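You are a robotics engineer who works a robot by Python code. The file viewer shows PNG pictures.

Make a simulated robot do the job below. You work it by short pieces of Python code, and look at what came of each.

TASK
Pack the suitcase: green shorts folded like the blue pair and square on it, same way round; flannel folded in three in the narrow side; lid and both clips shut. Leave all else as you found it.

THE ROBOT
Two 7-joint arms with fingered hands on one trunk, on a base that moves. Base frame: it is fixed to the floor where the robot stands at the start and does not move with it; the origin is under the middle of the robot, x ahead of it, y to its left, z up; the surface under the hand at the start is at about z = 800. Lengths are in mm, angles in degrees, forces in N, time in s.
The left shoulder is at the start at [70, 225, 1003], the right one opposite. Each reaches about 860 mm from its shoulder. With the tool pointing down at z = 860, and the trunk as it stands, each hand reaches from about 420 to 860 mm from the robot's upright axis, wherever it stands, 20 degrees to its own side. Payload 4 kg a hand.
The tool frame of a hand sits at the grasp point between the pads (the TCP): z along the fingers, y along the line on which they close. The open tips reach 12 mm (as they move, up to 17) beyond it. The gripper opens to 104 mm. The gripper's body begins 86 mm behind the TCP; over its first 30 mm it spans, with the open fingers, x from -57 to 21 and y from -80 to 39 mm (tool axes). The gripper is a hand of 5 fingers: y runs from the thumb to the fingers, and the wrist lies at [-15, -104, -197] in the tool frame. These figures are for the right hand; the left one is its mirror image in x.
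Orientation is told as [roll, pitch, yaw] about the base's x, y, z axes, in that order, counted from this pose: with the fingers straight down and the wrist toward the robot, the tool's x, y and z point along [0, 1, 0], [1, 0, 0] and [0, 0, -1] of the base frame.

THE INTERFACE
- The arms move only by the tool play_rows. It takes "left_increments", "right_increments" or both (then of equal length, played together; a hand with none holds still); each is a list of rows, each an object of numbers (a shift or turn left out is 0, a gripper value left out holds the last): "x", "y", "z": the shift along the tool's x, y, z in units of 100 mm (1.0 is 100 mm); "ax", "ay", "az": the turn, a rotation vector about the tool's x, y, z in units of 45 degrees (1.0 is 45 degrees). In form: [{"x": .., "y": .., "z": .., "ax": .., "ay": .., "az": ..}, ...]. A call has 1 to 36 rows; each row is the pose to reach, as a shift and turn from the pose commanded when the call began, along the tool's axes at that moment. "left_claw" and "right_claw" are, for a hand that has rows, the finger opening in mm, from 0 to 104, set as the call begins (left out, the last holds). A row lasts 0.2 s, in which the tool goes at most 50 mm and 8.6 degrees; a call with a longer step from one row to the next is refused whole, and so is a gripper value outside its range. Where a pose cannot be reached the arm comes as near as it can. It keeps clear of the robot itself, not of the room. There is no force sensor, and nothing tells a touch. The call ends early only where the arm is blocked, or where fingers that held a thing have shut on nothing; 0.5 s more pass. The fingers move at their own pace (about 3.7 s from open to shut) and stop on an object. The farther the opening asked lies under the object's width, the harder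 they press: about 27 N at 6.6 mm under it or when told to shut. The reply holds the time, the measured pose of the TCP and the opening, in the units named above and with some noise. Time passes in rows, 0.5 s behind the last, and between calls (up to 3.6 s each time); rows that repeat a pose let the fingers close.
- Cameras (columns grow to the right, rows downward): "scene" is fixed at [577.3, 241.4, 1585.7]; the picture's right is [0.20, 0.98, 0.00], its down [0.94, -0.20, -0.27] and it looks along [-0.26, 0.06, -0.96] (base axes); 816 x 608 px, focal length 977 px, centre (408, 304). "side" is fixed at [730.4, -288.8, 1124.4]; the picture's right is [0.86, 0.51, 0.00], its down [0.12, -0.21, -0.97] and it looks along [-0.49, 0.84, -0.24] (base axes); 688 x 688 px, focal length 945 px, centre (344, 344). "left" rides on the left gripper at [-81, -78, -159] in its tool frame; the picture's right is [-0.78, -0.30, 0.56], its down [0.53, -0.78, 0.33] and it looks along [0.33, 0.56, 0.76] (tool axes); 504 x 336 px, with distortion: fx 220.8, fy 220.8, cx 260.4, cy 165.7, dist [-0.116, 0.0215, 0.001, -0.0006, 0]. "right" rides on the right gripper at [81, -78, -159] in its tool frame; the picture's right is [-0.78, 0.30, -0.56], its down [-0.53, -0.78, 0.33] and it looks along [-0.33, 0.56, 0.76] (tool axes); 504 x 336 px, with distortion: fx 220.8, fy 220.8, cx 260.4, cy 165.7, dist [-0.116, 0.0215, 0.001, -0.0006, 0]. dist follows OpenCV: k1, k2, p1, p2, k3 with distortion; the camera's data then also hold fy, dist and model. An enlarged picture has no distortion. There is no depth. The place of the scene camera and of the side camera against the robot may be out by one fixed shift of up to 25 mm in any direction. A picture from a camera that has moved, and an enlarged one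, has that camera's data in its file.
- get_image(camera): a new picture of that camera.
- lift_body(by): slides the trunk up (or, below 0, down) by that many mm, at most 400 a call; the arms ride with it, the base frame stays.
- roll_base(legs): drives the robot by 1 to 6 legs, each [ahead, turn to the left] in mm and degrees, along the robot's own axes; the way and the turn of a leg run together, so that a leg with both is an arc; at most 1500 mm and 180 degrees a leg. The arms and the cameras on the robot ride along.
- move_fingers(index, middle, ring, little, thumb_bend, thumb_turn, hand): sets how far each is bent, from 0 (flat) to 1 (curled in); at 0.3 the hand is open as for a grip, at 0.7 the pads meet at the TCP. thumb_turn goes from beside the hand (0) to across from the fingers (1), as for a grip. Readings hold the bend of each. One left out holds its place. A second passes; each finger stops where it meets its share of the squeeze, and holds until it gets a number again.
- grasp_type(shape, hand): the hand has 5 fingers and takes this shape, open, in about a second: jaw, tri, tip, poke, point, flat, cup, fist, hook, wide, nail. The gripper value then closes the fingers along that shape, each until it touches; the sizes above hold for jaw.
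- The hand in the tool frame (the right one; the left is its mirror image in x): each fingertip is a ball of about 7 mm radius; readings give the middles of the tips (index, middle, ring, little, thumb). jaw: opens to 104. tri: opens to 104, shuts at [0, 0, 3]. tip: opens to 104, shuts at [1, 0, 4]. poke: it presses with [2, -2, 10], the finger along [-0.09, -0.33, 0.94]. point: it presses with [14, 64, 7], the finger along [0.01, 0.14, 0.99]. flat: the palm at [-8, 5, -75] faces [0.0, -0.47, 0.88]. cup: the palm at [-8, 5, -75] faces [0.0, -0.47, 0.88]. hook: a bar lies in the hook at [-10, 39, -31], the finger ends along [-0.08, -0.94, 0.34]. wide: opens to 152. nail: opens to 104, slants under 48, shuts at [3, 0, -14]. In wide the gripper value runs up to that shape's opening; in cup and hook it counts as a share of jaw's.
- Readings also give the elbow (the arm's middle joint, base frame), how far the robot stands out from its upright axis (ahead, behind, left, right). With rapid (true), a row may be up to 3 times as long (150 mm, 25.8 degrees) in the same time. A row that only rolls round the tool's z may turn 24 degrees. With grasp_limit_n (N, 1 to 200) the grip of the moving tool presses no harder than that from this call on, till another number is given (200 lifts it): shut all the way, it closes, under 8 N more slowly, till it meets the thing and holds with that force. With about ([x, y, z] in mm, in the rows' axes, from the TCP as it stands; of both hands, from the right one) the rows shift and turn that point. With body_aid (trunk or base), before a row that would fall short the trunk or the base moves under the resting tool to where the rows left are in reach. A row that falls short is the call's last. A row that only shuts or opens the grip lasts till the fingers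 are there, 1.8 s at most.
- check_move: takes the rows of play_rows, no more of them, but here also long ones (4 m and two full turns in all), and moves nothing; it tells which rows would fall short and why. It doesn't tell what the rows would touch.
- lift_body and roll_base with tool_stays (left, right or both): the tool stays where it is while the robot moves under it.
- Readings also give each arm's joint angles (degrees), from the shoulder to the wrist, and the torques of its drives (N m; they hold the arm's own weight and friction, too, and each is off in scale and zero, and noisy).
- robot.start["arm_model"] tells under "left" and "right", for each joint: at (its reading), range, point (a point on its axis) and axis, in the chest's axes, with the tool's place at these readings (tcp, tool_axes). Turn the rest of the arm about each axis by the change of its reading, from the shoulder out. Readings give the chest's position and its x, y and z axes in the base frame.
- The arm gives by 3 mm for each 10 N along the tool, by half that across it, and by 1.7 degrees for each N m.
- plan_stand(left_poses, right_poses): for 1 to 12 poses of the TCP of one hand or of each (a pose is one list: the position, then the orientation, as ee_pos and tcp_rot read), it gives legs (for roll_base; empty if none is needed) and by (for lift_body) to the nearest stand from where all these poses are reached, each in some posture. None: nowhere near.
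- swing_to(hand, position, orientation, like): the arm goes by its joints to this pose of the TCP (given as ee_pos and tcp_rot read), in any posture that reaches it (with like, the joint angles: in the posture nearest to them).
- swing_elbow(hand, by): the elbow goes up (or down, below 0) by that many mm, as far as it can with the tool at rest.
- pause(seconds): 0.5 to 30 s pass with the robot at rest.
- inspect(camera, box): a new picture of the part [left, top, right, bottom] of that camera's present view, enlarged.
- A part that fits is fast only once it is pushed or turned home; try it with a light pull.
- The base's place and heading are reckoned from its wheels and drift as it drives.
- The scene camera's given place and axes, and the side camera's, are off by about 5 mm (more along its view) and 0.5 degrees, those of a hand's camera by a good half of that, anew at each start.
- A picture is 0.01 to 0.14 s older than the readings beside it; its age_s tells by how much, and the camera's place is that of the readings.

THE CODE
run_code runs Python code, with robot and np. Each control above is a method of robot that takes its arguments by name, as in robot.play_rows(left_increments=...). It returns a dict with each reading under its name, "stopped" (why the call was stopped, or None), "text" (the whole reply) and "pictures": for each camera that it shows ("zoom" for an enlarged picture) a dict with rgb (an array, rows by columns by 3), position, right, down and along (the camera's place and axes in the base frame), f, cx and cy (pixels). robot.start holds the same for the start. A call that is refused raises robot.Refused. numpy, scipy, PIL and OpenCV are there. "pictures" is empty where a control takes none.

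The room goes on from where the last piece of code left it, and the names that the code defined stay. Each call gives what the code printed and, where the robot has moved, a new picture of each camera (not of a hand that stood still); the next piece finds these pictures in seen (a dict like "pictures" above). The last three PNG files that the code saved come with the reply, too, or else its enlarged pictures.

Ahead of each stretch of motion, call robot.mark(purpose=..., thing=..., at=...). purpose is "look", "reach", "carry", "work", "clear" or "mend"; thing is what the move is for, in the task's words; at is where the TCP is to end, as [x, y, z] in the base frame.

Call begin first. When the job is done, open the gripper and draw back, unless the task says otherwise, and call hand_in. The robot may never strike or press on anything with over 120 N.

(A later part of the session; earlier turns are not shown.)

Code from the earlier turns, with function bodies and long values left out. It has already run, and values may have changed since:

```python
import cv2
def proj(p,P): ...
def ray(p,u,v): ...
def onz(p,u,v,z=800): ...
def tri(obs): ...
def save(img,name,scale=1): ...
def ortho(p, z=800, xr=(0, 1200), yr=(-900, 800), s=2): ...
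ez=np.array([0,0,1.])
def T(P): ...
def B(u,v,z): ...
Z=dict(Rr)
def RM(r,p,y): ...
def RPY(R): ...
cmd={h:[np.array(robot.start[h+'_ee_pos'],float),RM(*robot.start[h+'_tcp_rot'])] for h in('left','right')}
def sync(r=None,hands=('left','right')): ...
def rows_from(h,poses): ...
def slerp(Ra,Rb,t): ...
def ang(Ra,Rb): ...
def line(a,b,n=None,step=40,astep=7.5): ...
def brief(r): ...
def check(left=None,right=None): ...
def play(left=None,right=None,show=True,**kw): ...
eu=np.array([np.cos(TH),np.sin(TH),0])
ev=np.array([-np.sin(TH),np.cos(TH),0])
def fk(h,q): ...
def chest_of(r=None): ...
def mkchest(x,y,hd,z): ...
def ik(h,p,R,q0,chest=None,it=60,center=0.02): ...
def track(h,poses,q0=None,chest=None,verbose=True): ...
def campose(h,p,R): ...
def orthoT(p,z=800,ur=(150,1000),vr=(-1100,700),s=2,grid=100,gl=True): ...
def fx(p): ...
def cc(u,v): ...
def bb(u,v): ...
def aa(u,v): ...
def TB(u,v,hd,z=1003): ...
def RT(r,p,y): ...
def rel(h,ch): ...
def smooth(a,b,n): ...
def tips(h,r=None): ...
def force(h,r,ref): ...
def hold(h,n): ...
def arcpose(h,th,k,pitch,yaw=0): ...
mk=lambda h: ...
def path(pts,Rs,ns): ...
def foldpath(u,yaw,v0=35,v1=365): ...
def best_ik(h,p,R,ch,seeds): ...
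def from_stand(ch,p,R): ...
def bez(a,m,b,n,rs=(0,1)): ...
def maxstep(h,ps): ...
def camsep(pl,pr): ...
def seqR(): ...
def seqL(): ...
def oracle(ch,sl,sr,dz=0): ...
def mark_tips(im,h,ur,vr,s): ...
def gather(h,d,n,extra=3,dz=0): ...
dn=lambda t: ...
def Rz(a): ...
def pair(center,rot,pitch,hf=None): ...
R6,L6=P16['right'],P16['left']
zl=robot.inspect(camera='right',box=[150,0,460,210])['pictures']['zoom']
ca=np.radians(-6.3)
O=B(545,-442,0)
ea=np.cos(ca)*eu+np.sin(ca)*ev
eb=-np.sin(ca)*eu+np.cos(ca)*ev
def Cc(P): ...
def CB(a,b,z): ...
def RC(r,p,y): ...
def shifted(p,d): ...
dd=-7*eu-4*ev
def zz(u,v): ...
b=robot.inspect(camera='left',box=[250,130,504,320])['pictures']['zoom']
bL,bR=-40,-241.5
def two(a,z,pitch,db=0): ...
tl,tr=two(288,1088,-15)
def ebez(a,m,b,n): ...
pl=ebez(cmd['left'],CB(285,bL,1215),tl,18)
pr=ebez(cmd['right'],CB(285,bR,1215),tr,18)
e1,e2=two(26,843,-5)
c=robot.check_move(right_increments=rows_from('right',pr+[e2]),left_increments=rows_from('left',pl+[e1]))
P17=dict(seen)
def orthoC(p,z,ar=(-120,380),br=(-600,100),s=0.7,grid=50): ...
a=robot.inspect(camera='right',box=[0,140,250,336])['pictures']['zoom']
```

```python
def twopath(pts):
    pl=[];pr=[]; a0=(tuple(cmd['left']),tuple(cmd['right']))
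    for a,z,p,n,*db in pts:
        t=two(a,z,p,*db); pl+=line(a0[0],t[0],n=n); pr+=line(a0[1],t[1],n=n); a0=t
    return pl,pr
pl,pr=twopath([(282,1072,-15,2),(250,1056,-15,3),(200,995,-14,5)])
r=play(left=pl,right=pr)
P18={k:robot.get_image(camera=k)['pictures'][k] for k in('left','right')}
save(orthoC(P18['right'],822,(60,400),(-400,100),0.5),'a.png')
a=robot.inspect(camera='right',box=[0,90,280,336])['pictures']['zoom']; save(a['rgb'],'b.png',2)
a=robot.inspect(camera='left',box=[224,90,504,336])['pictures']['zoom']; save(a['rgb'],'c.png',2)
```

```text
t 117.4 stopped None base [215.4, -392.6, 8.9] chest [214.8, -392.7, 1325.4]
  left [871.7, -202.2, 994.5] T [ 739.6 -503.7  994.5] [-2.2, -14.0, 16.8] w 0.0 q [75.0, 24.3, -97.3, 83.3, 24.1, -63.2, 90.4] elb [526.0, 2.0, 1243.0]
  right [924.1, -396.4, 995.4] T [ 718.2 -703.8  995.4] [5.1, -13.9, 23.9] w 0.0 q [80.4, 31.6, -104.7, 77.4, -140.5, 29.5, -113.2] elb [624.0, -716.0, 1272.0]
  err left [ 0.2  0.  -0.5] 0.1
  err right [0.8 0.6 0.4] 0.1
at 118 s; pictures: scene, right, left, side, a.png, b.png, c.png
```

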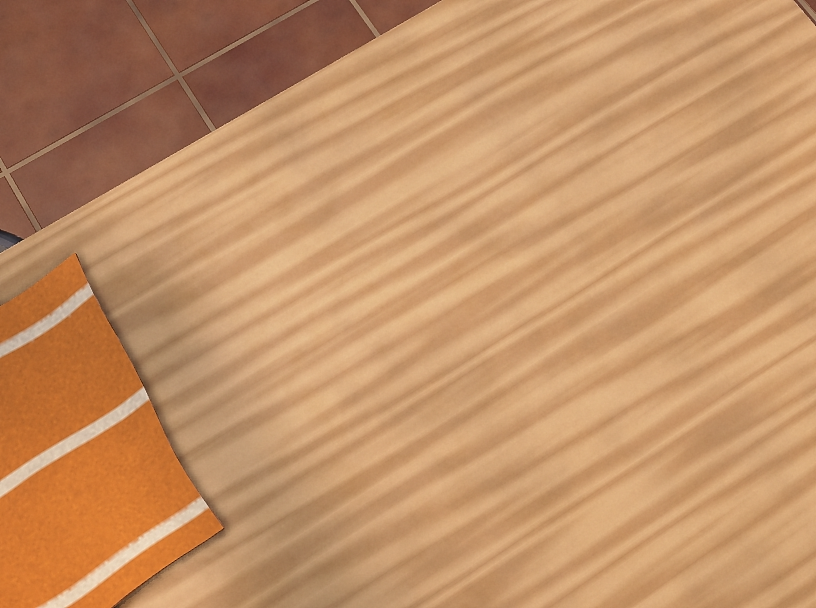

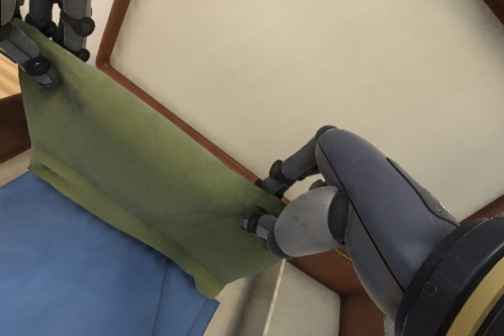

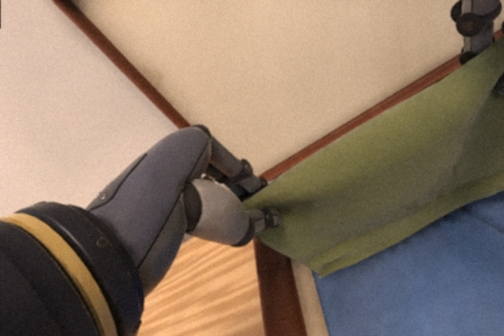

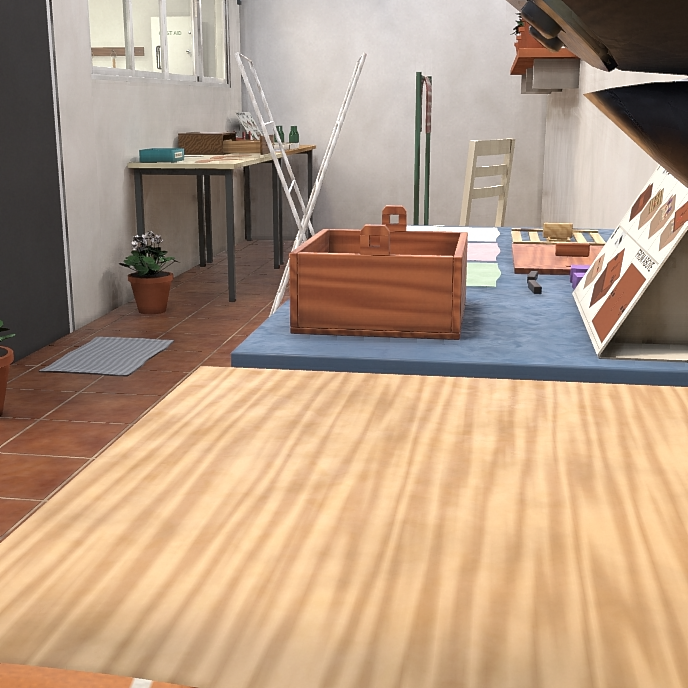

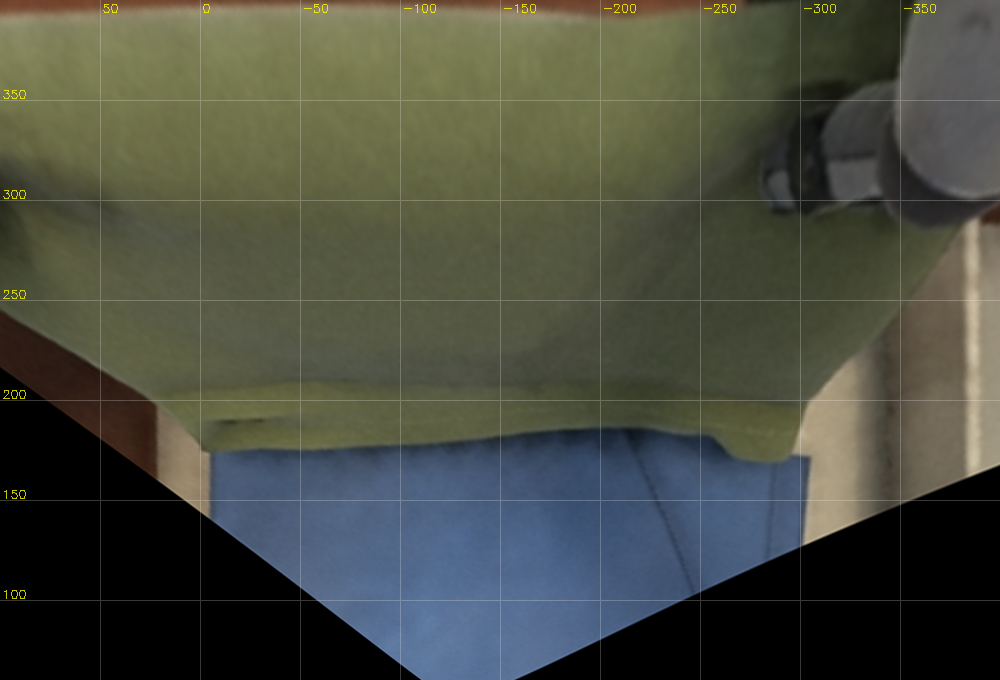

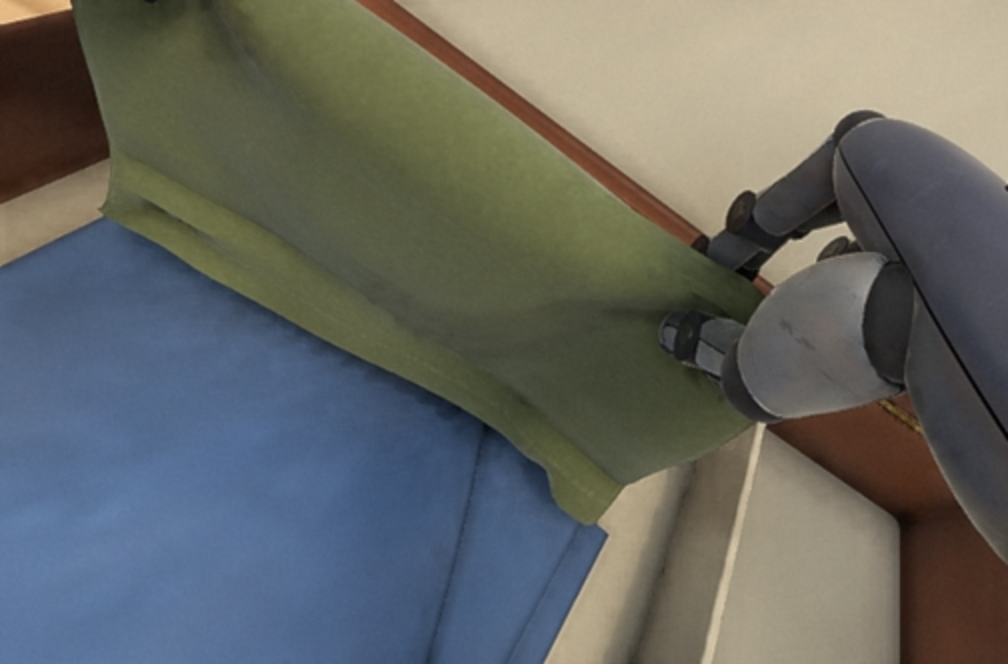

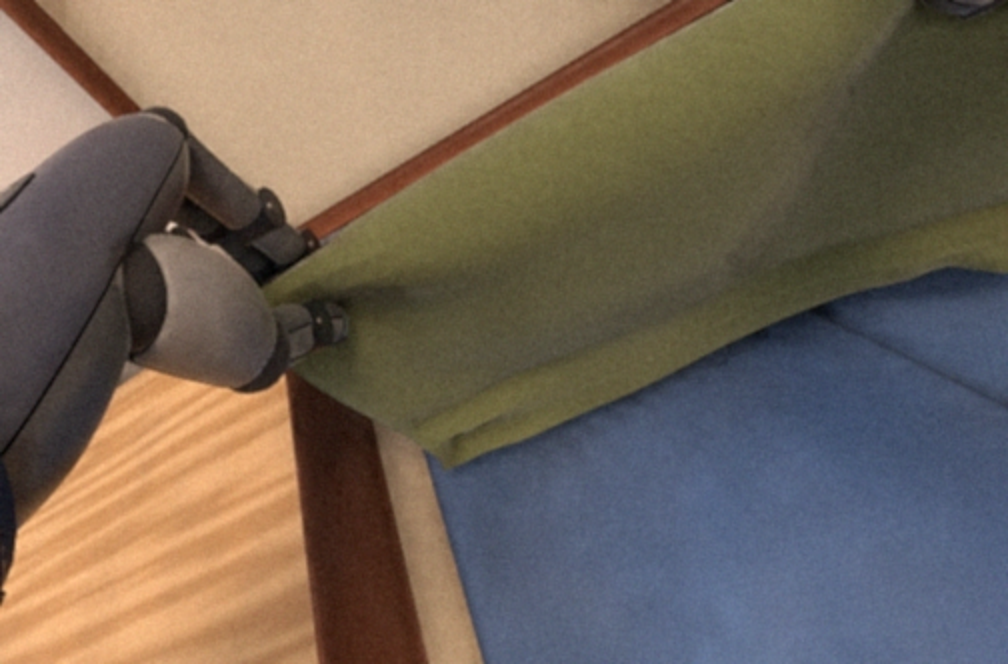

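```python
pl,pr=twopath([(188,968,-13,2),(148,949,-12,3),(112,918,-10,3)])
r=play(left=pl,right=pr)
a=robot.inspect(camera='right',box=[0,90,280,336])['pictures']['zoom']; save(a['rgb'],'b.png',2)
a=robot.inspect(camera='left',box=[224,90,504,336])['pictures']['zoom']; save(a['rgb'],'c.png',2)
```

```text
t 120.4 stopped None base [215.4, -392.6, 8.9] chest [214.6, -392.8, 1324.4]
  left [786.2, -224.3, 917.8] T [ 651.9 -493.4  917.8] [-2.2, -10.0, 16.8] w 0.0 q [67.2, 26.5, -101.3, 93.4, 16.8, -68.7, 100.0] elb [505.0, 11.0, 1203.0]
  right [838.7, -419.1, 918.6] T [ 630.4 -694.   918.6] [4.9, -9.8, 23.7] w 0.0 q [69.2, 38.1, -101.8, 90.1, -156.6, 36.1, -103.3] elb [596.0, -752.0, 1224.0]
  err left [-0.3  0.6 -0.2] 0.1
  err right [0.4 0.5 0.6] 0.3
at 122 s; pictures: scene, right, left, side, b.png, c.png
```

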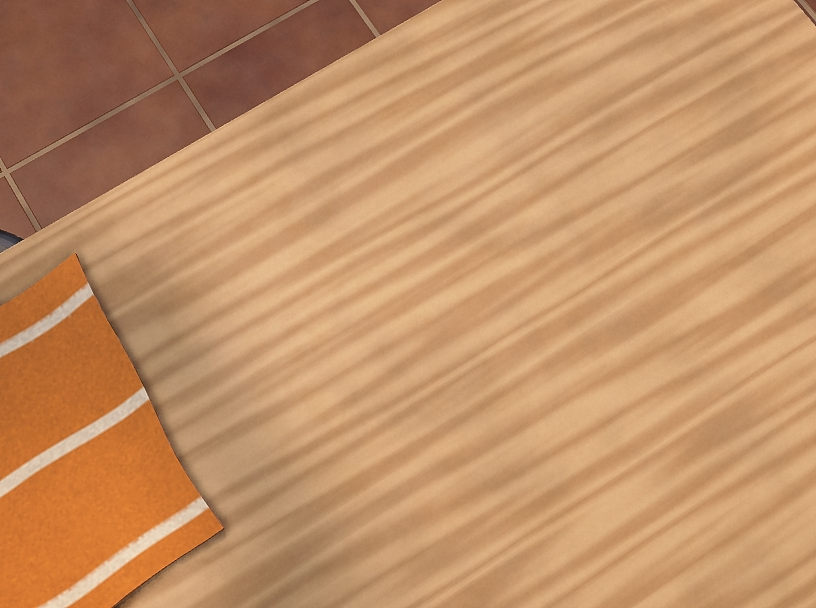

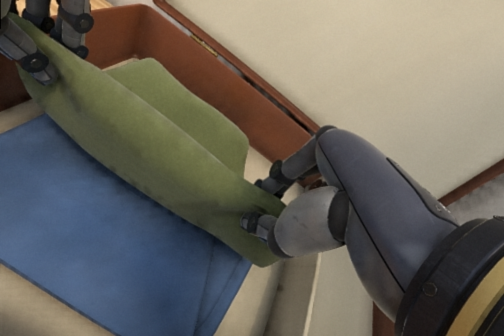

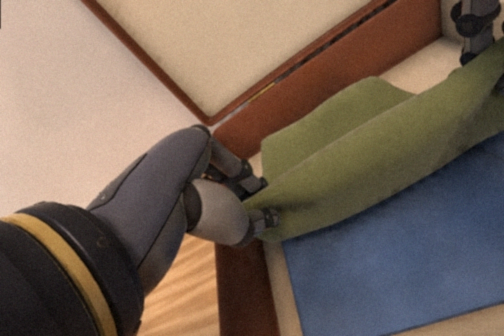

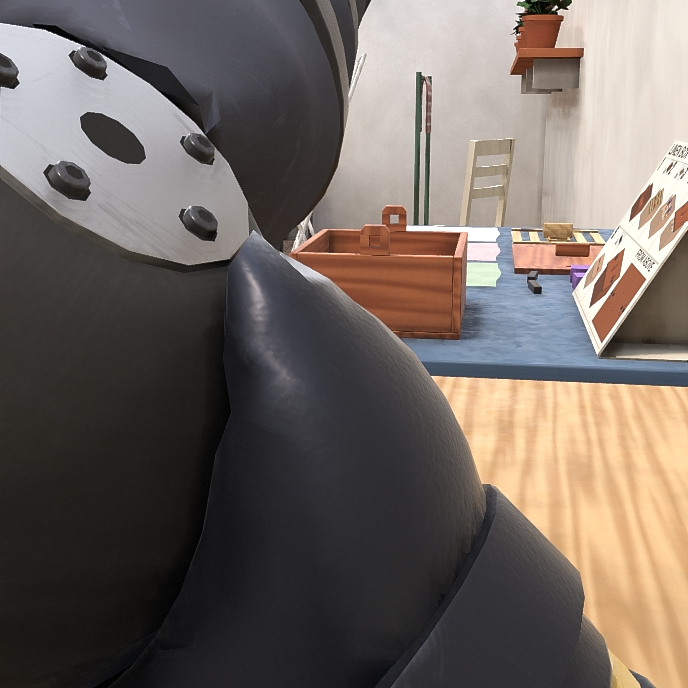

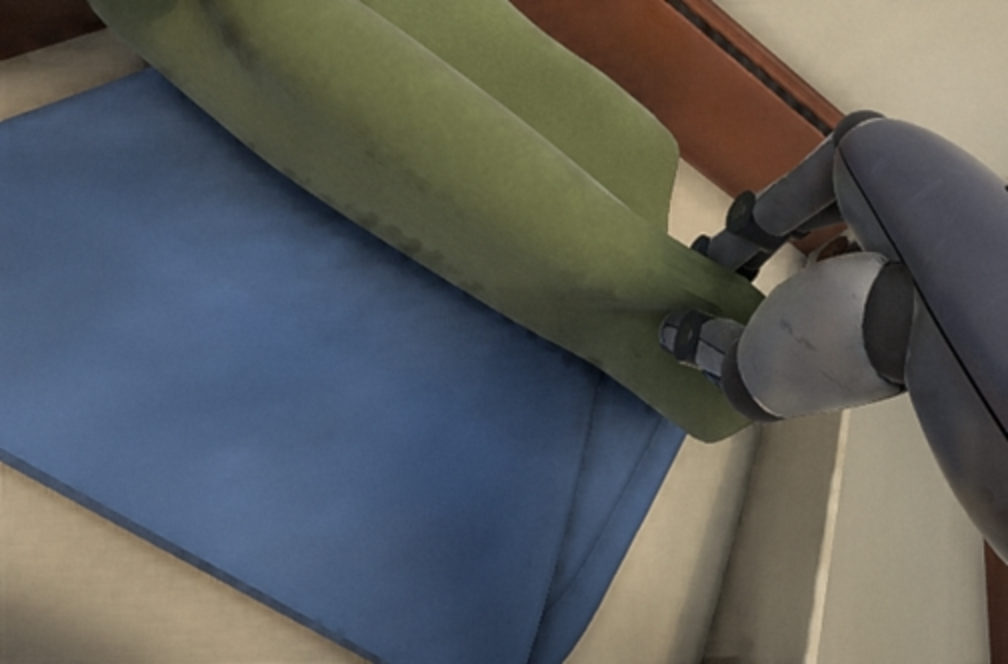

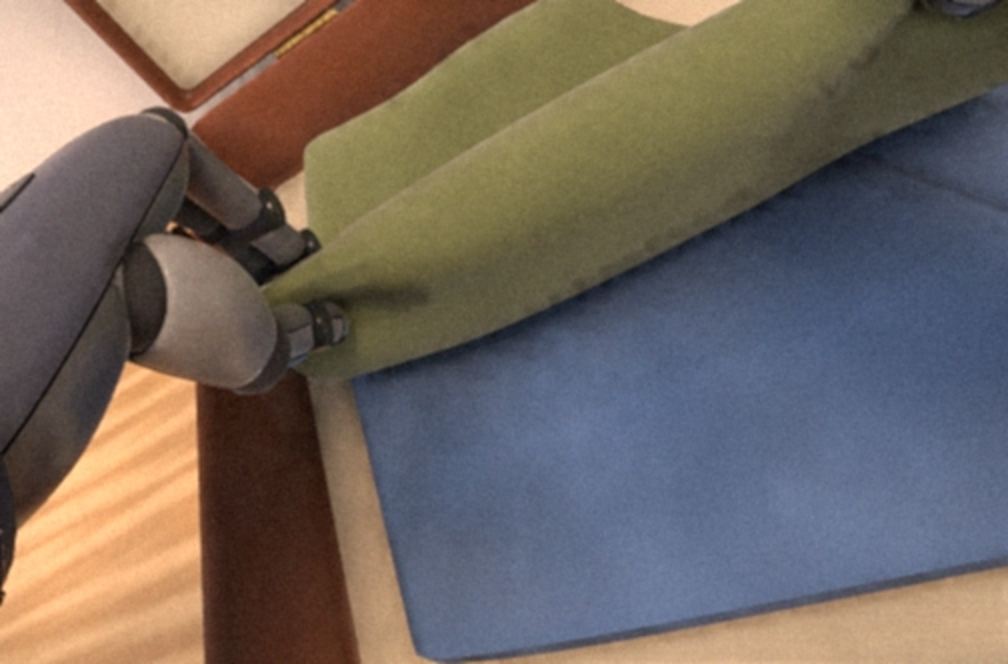

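```python
P19=dict(seen)
save(orthoC(P19['right'],835,(0,380),(-400,100),0.5),'a.png')
a=robot.inspect(camera='right',box=[90,40,270,190])['pictures']['zoom']; save(a['rgb'],'b.png',2)
a=robot.inspect(camera='left',box=[240,50,440,200])['pictures']['zoom']; save(a['rgb'],'c.png',2)
```

```text
at 128 s; pictures: a.png, b.png, c.png
```

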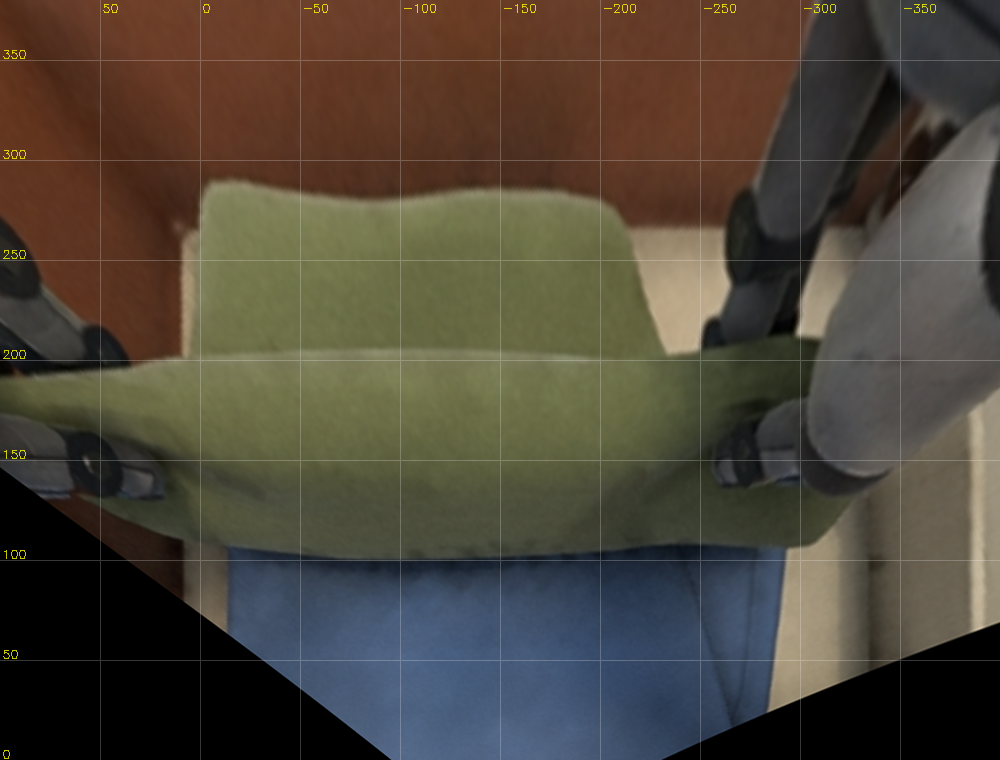

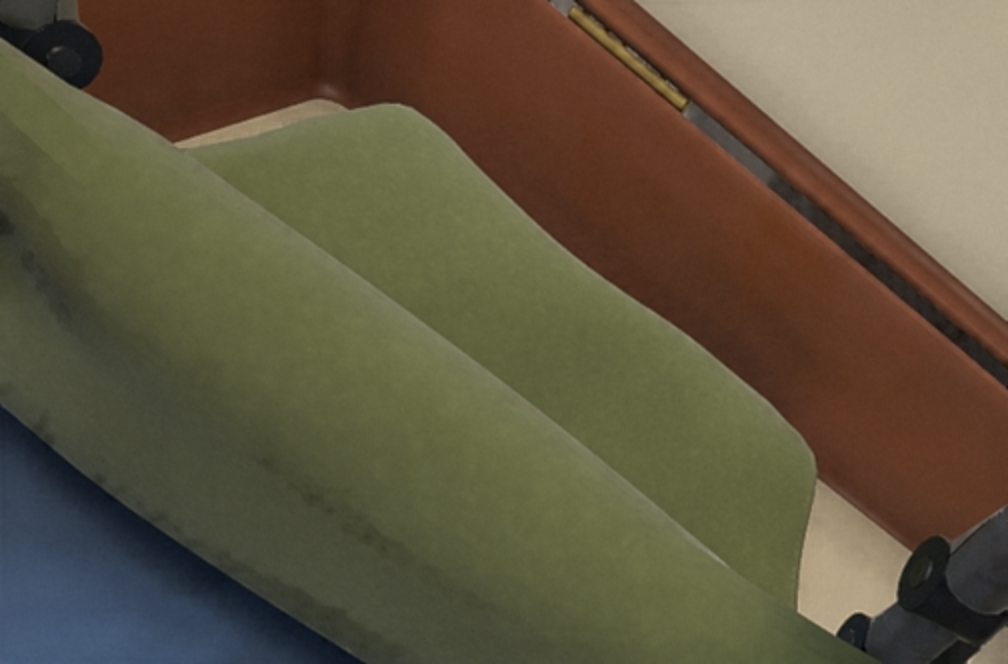

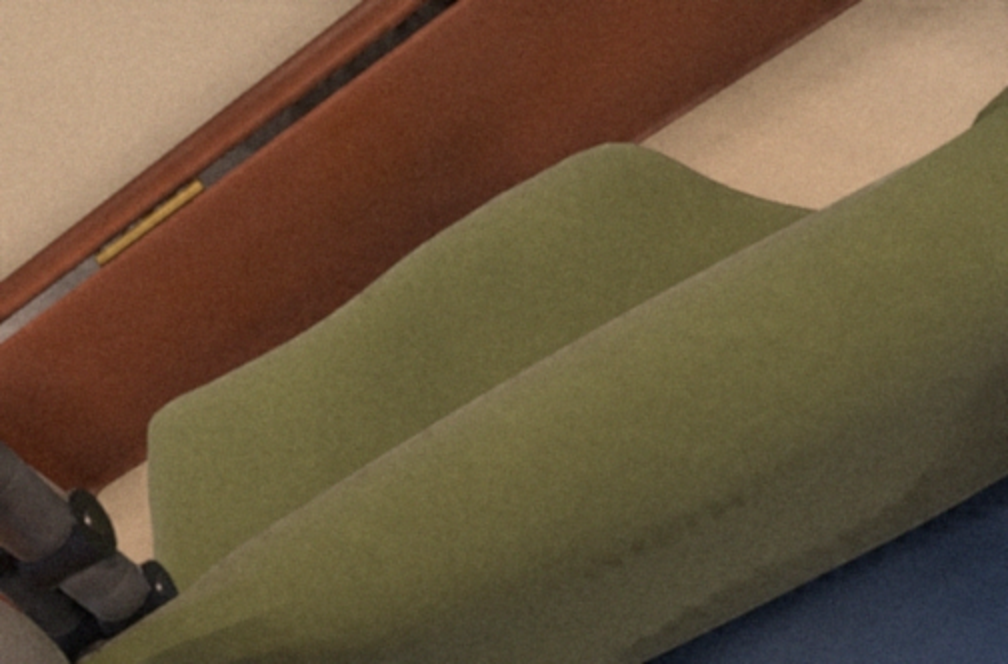

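```python
pl,pr=twopath([(60,872,-7,4,-1),(27,847,-5,4,-2)])
c=robot.check_move(right_increments=rows_from('right',pr),left_increments=rows_from('left',pl)); print(c['text'][:100])
if 'short' not in c['text']:
    r=play(left=pl,right=pr)
    P20={k:robot.get_image(camera=k)['pictures'][k] for k in('left','right')}
    save(orthoC(P20['right'],835,(-80,380),(-400,100),0.5),'a.png')
    a=robot.inspect(camera='right',box=[0,0,290,290])['pictures']['zoom']; save(a['rgb'],'b.png',2.5)
    a=robot.inspect(camera='left',box=[220,20,504,300])['pictures']['zoom']; save(a['rgb'],'c.png',2.5)
```

```text
every row is in reach
left fingertips at the last pose, as now bent (base frame): [[713.0, -253.0, 8
t 131.8 stopped None base [215.4, -392.6, 8.9] chest [214.2, -392.7, 1324.6]
  left [705.6, -248.3, 848.6] T [ 568.1 -486.7  848.6] [-2.4, -5.3, 16.7] w 0.0 q [58.7, 26.0, -104.9, 97.3, 10.9, -72.1, 106.8] elb [485.0, 5.0, 1162.0]
  right [757.7, -441.9, 849.5] T [ 546.6 -686.   849.5] [4.9, -5.3, 23.8] w 0.0 q [43.7, 42.1, -80.8, 96.6, -164.2, 42.2, -114.8] elb [528.0, -781.0, 1140.0]
  err left [0.8 0.3 1.6] 0.4
  err right [1.  1.5 2.5] 0.3
at 132 s; pictures: scene, right, left, side, a.png, b.png, c.png
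```

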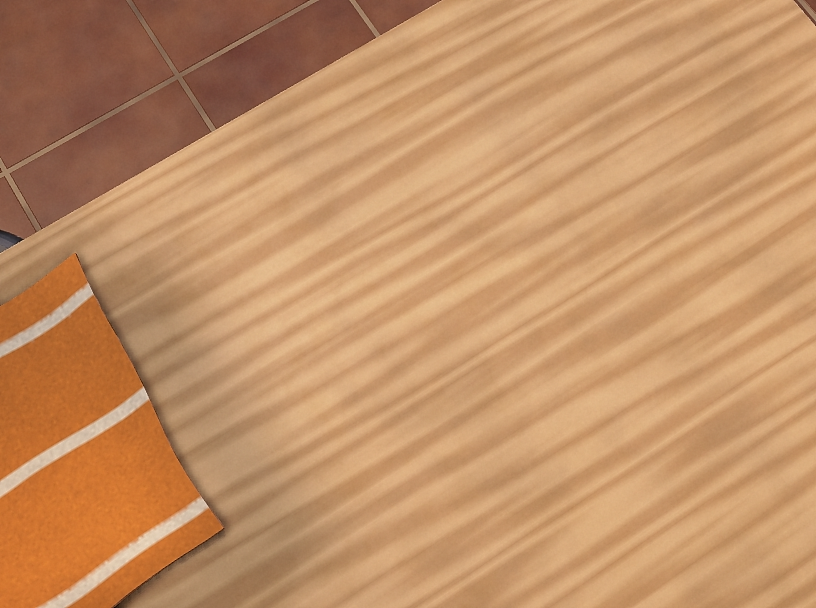

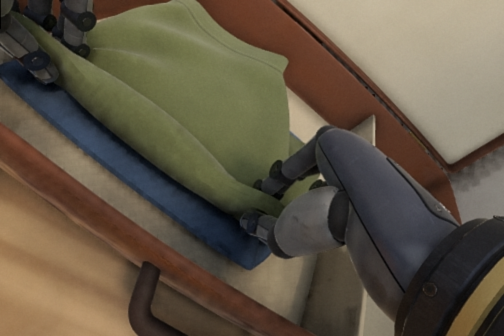

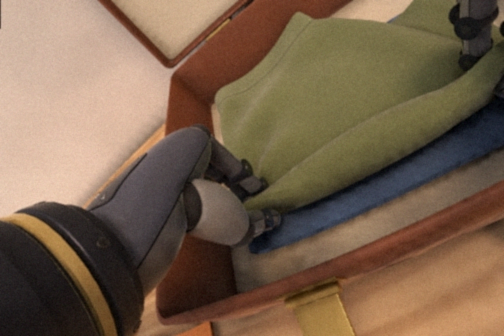

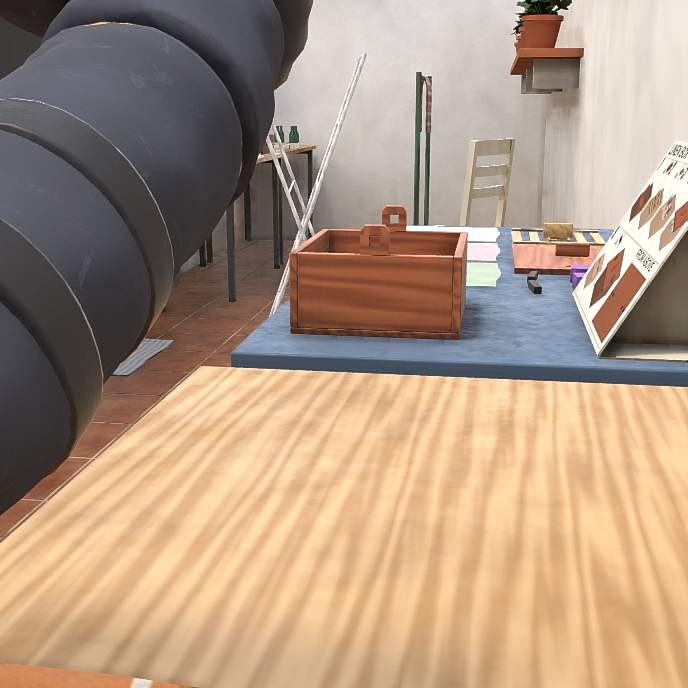

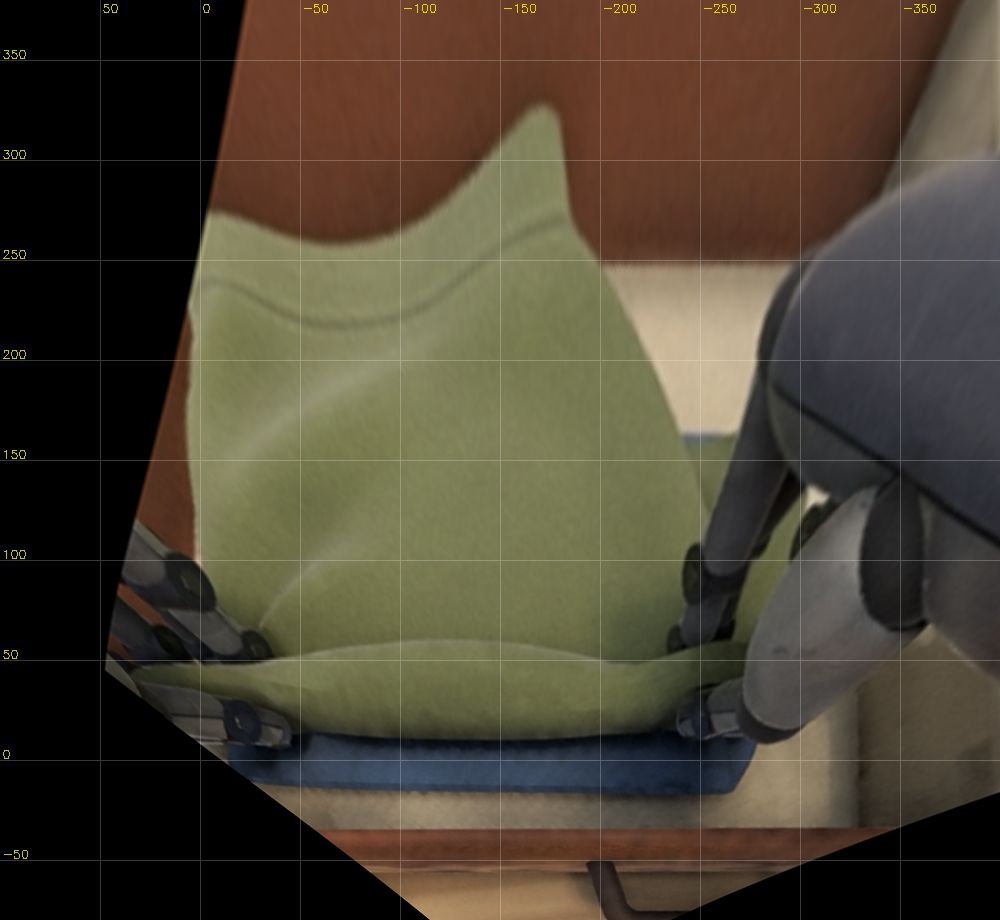

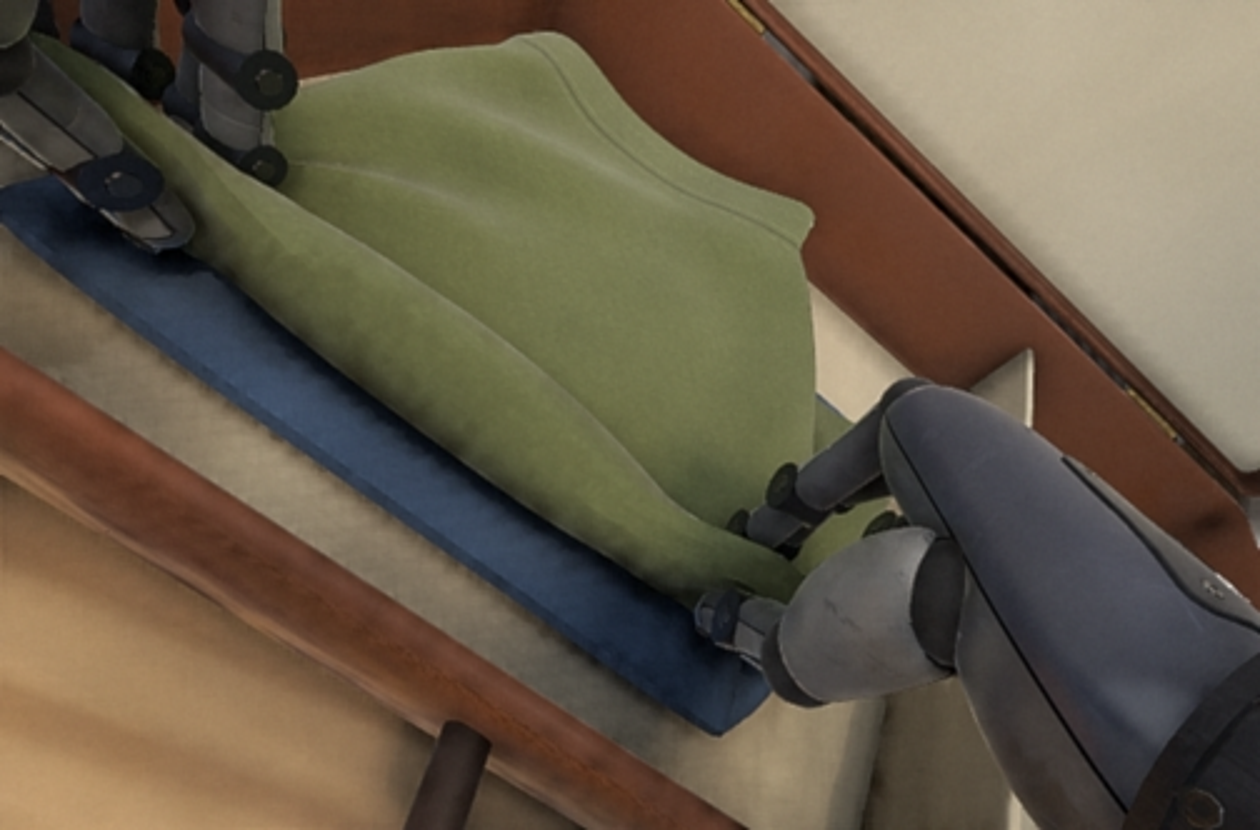

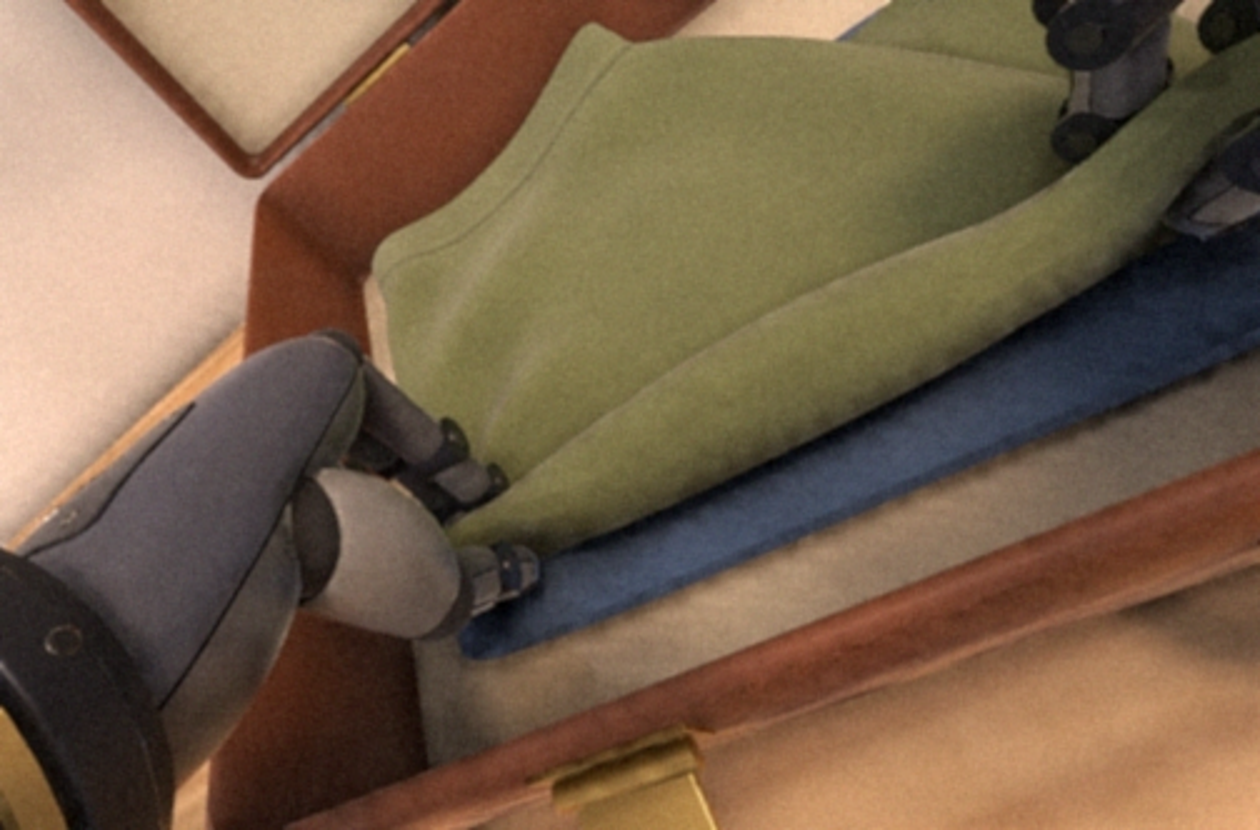

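```python
pl,pr=twopath([(27,851,-4,3,-2),(24,858,-3,4,-2),(24,900,-3,3,-2),(60,1030,0,5,-2)])
robot.mark(purpose='clear',thing='green shorts',at=pr[-1][0].tolist())
r=play(left=pl,right=pr,left_claw=46,right_claw=46)
P21={k:robot.get_image(camera=k)['pictures'][k] for k in('left','right')}
save(orthoC(P21['right'],840,(-80,380),(-400,100),0.5),'a.png');save(orthoC(P21['left'],840,(-80,380),(-400,100),0.5),'b.png')
a=robot.inspect(camera='right',box=[0,60,290,336])['pictures']['zoom']; save(a['rgb'],'c.png',2.5)
```

```text
t 135.4 stopped None base [215.4, -392.6, 8.9] chest [214.5, -392.5, 1325.3]
  left [736.3, -239.4, 1030.2] T [ 599.9 -489.5 1030.2] [-2.4, 0.3, 16.8] w 44.7 q [77.0, 31.3, -92.5, 109.4, 39.5, -82.3, 92.0] elb [507.0, 36.0, 1259.0]
  right [788.8, -434.8, 1030.4] T [ 578.2 -690.6 1030.4] [4.8, 0.1, 23.7] w 47.6 q [65.8, 45.1, -77.0, 107.1, -132.6, 62.4, -127.2] elb [575.0, -788.0, 1229.0]
  err left [-0.4  0.8  0.2] 0.3
  err right [0.3 0.1 0.4] 0.3
at 135 s; pictures: scene, right, left, side, a.png, b.png, c.png
```

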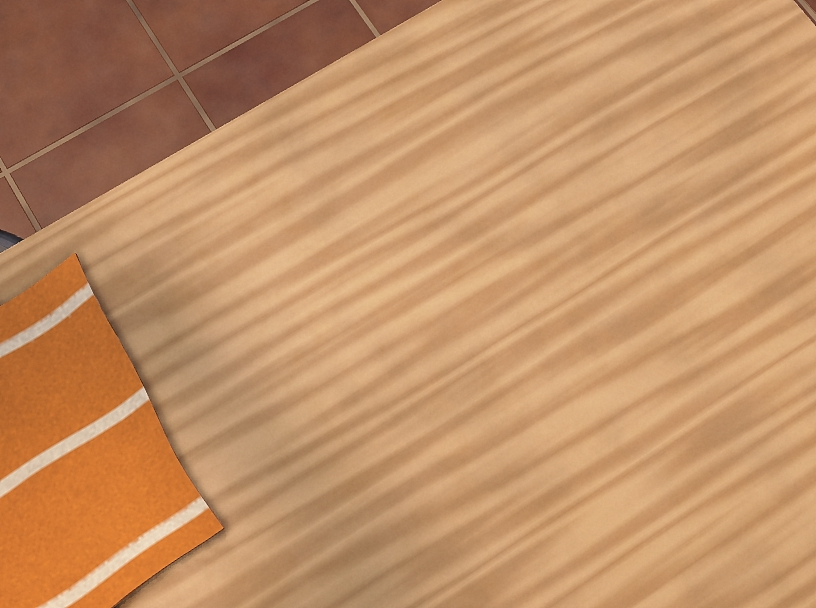

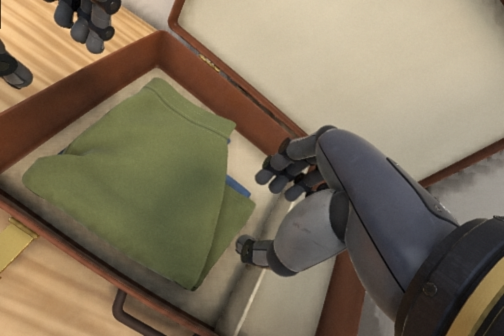

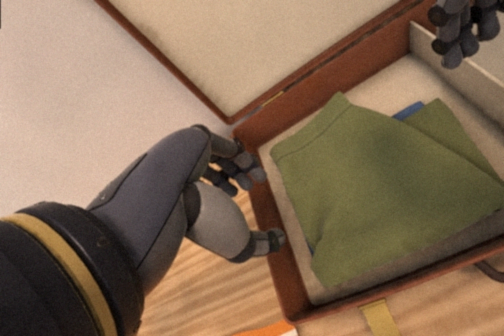

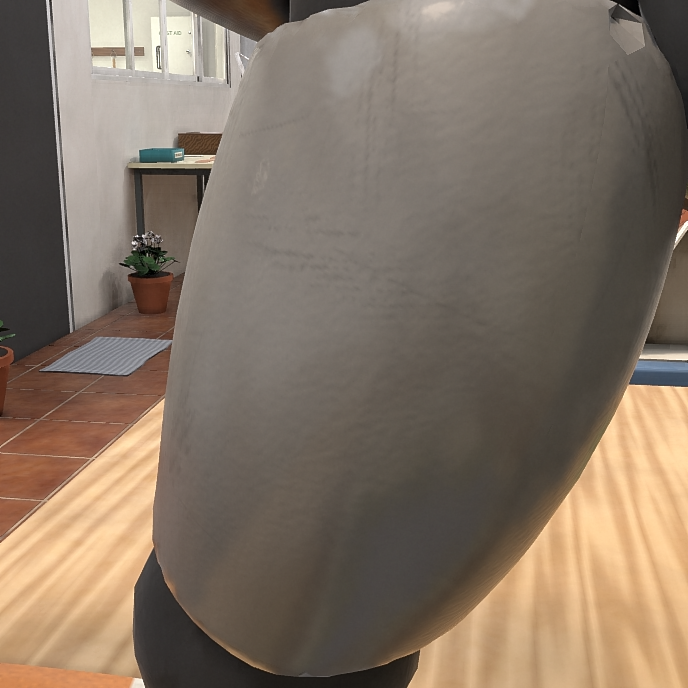

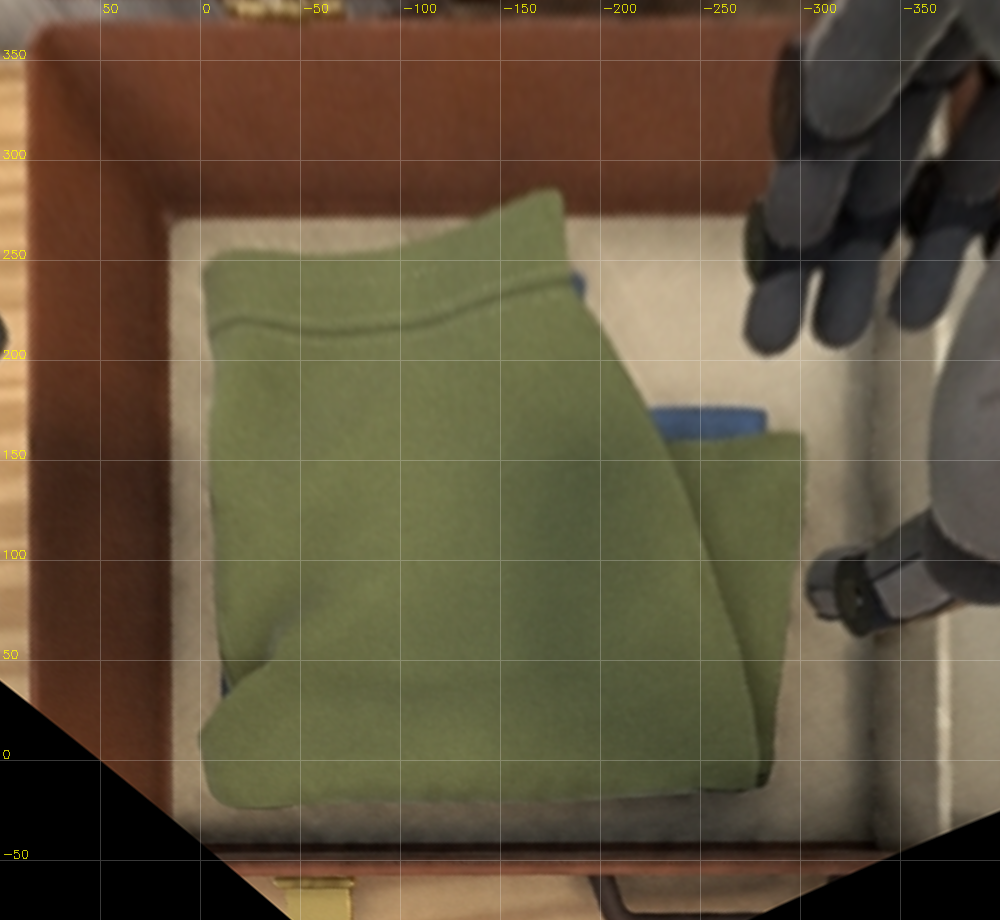

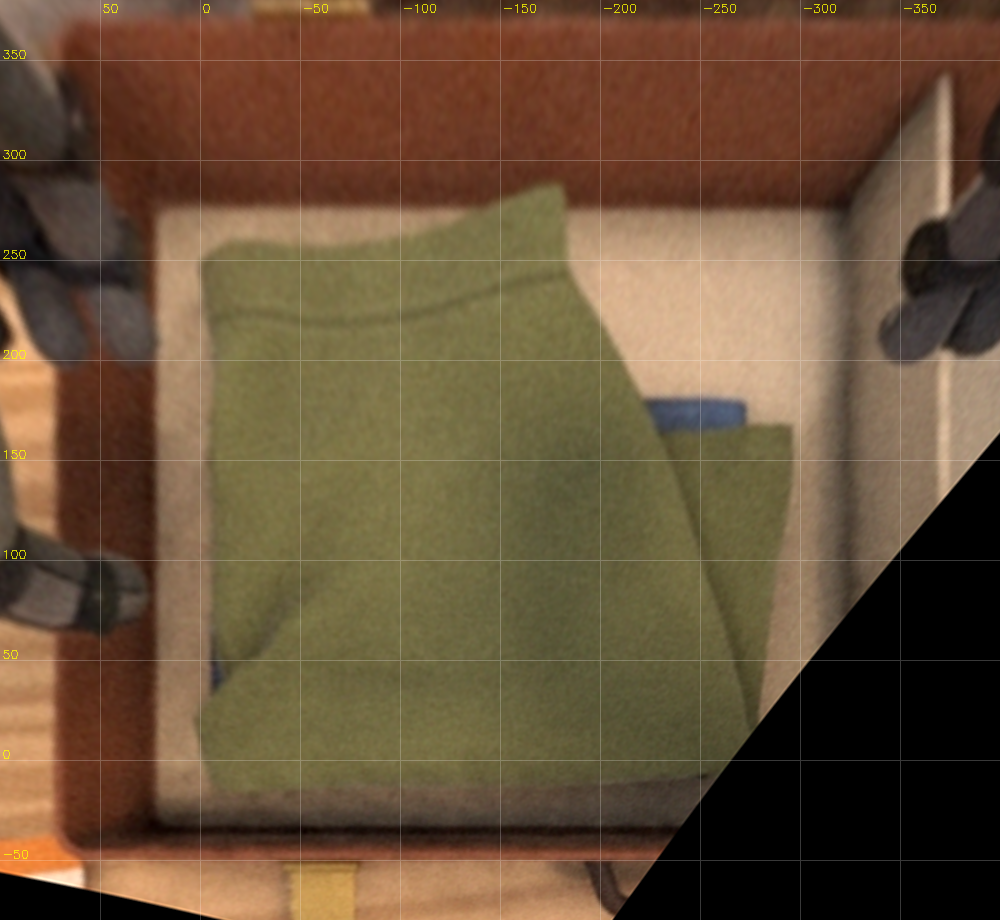

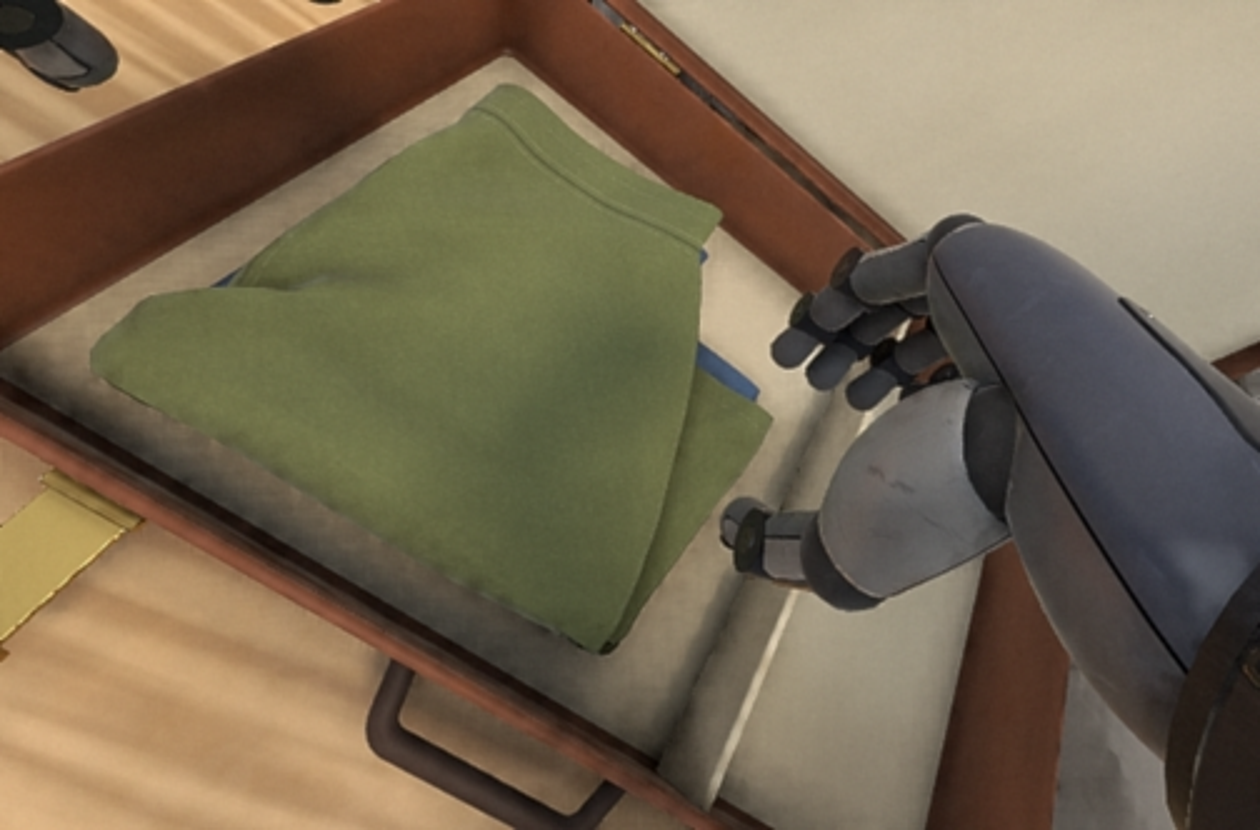

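```python
for n,o in dict(waistR=[(P20['right'],289,62),(P20['left'],299,12),(P21['right'],236,124),(P21['left'],338,91)],bandR=[(P20['right'],283,70),(P20['left'],311,16),(P21['right'],230,137),(P21['left'],350,102)],
   waistL=[(P20['left'],215,95),(P21['left'],270,150),(P21['right'],155,77)],hemR=[(P21['right'],256,205),(P21['left'],439,98)]).items():
    X,res=tri(o); print(n,Cc(X),res)
a=robot.inspect(camera='right',box=[190,100,270,220])['pictures']['zoom']; save(a['rgb'],'a.png',2.5)
a=robot.inspect(camera='right',box=[10,120,130,220])['pictures']['zoom']; save(a['rgb'],'b.png',2)
```

```text
waistR [ 276.1 -179.3  853. ] [3.3 1.3 2.2 2.6]
bandR [ 238.2 -183.7  855.1] [0.9 1.1 4.  2.6]
waistL [244.8  -6.7 846.6] [1.8 2.9 3.4]
hemR [ 185.  -316.8  798.9] [1.1 1.1]
at 135 s; pictures: a.png, b.png
```

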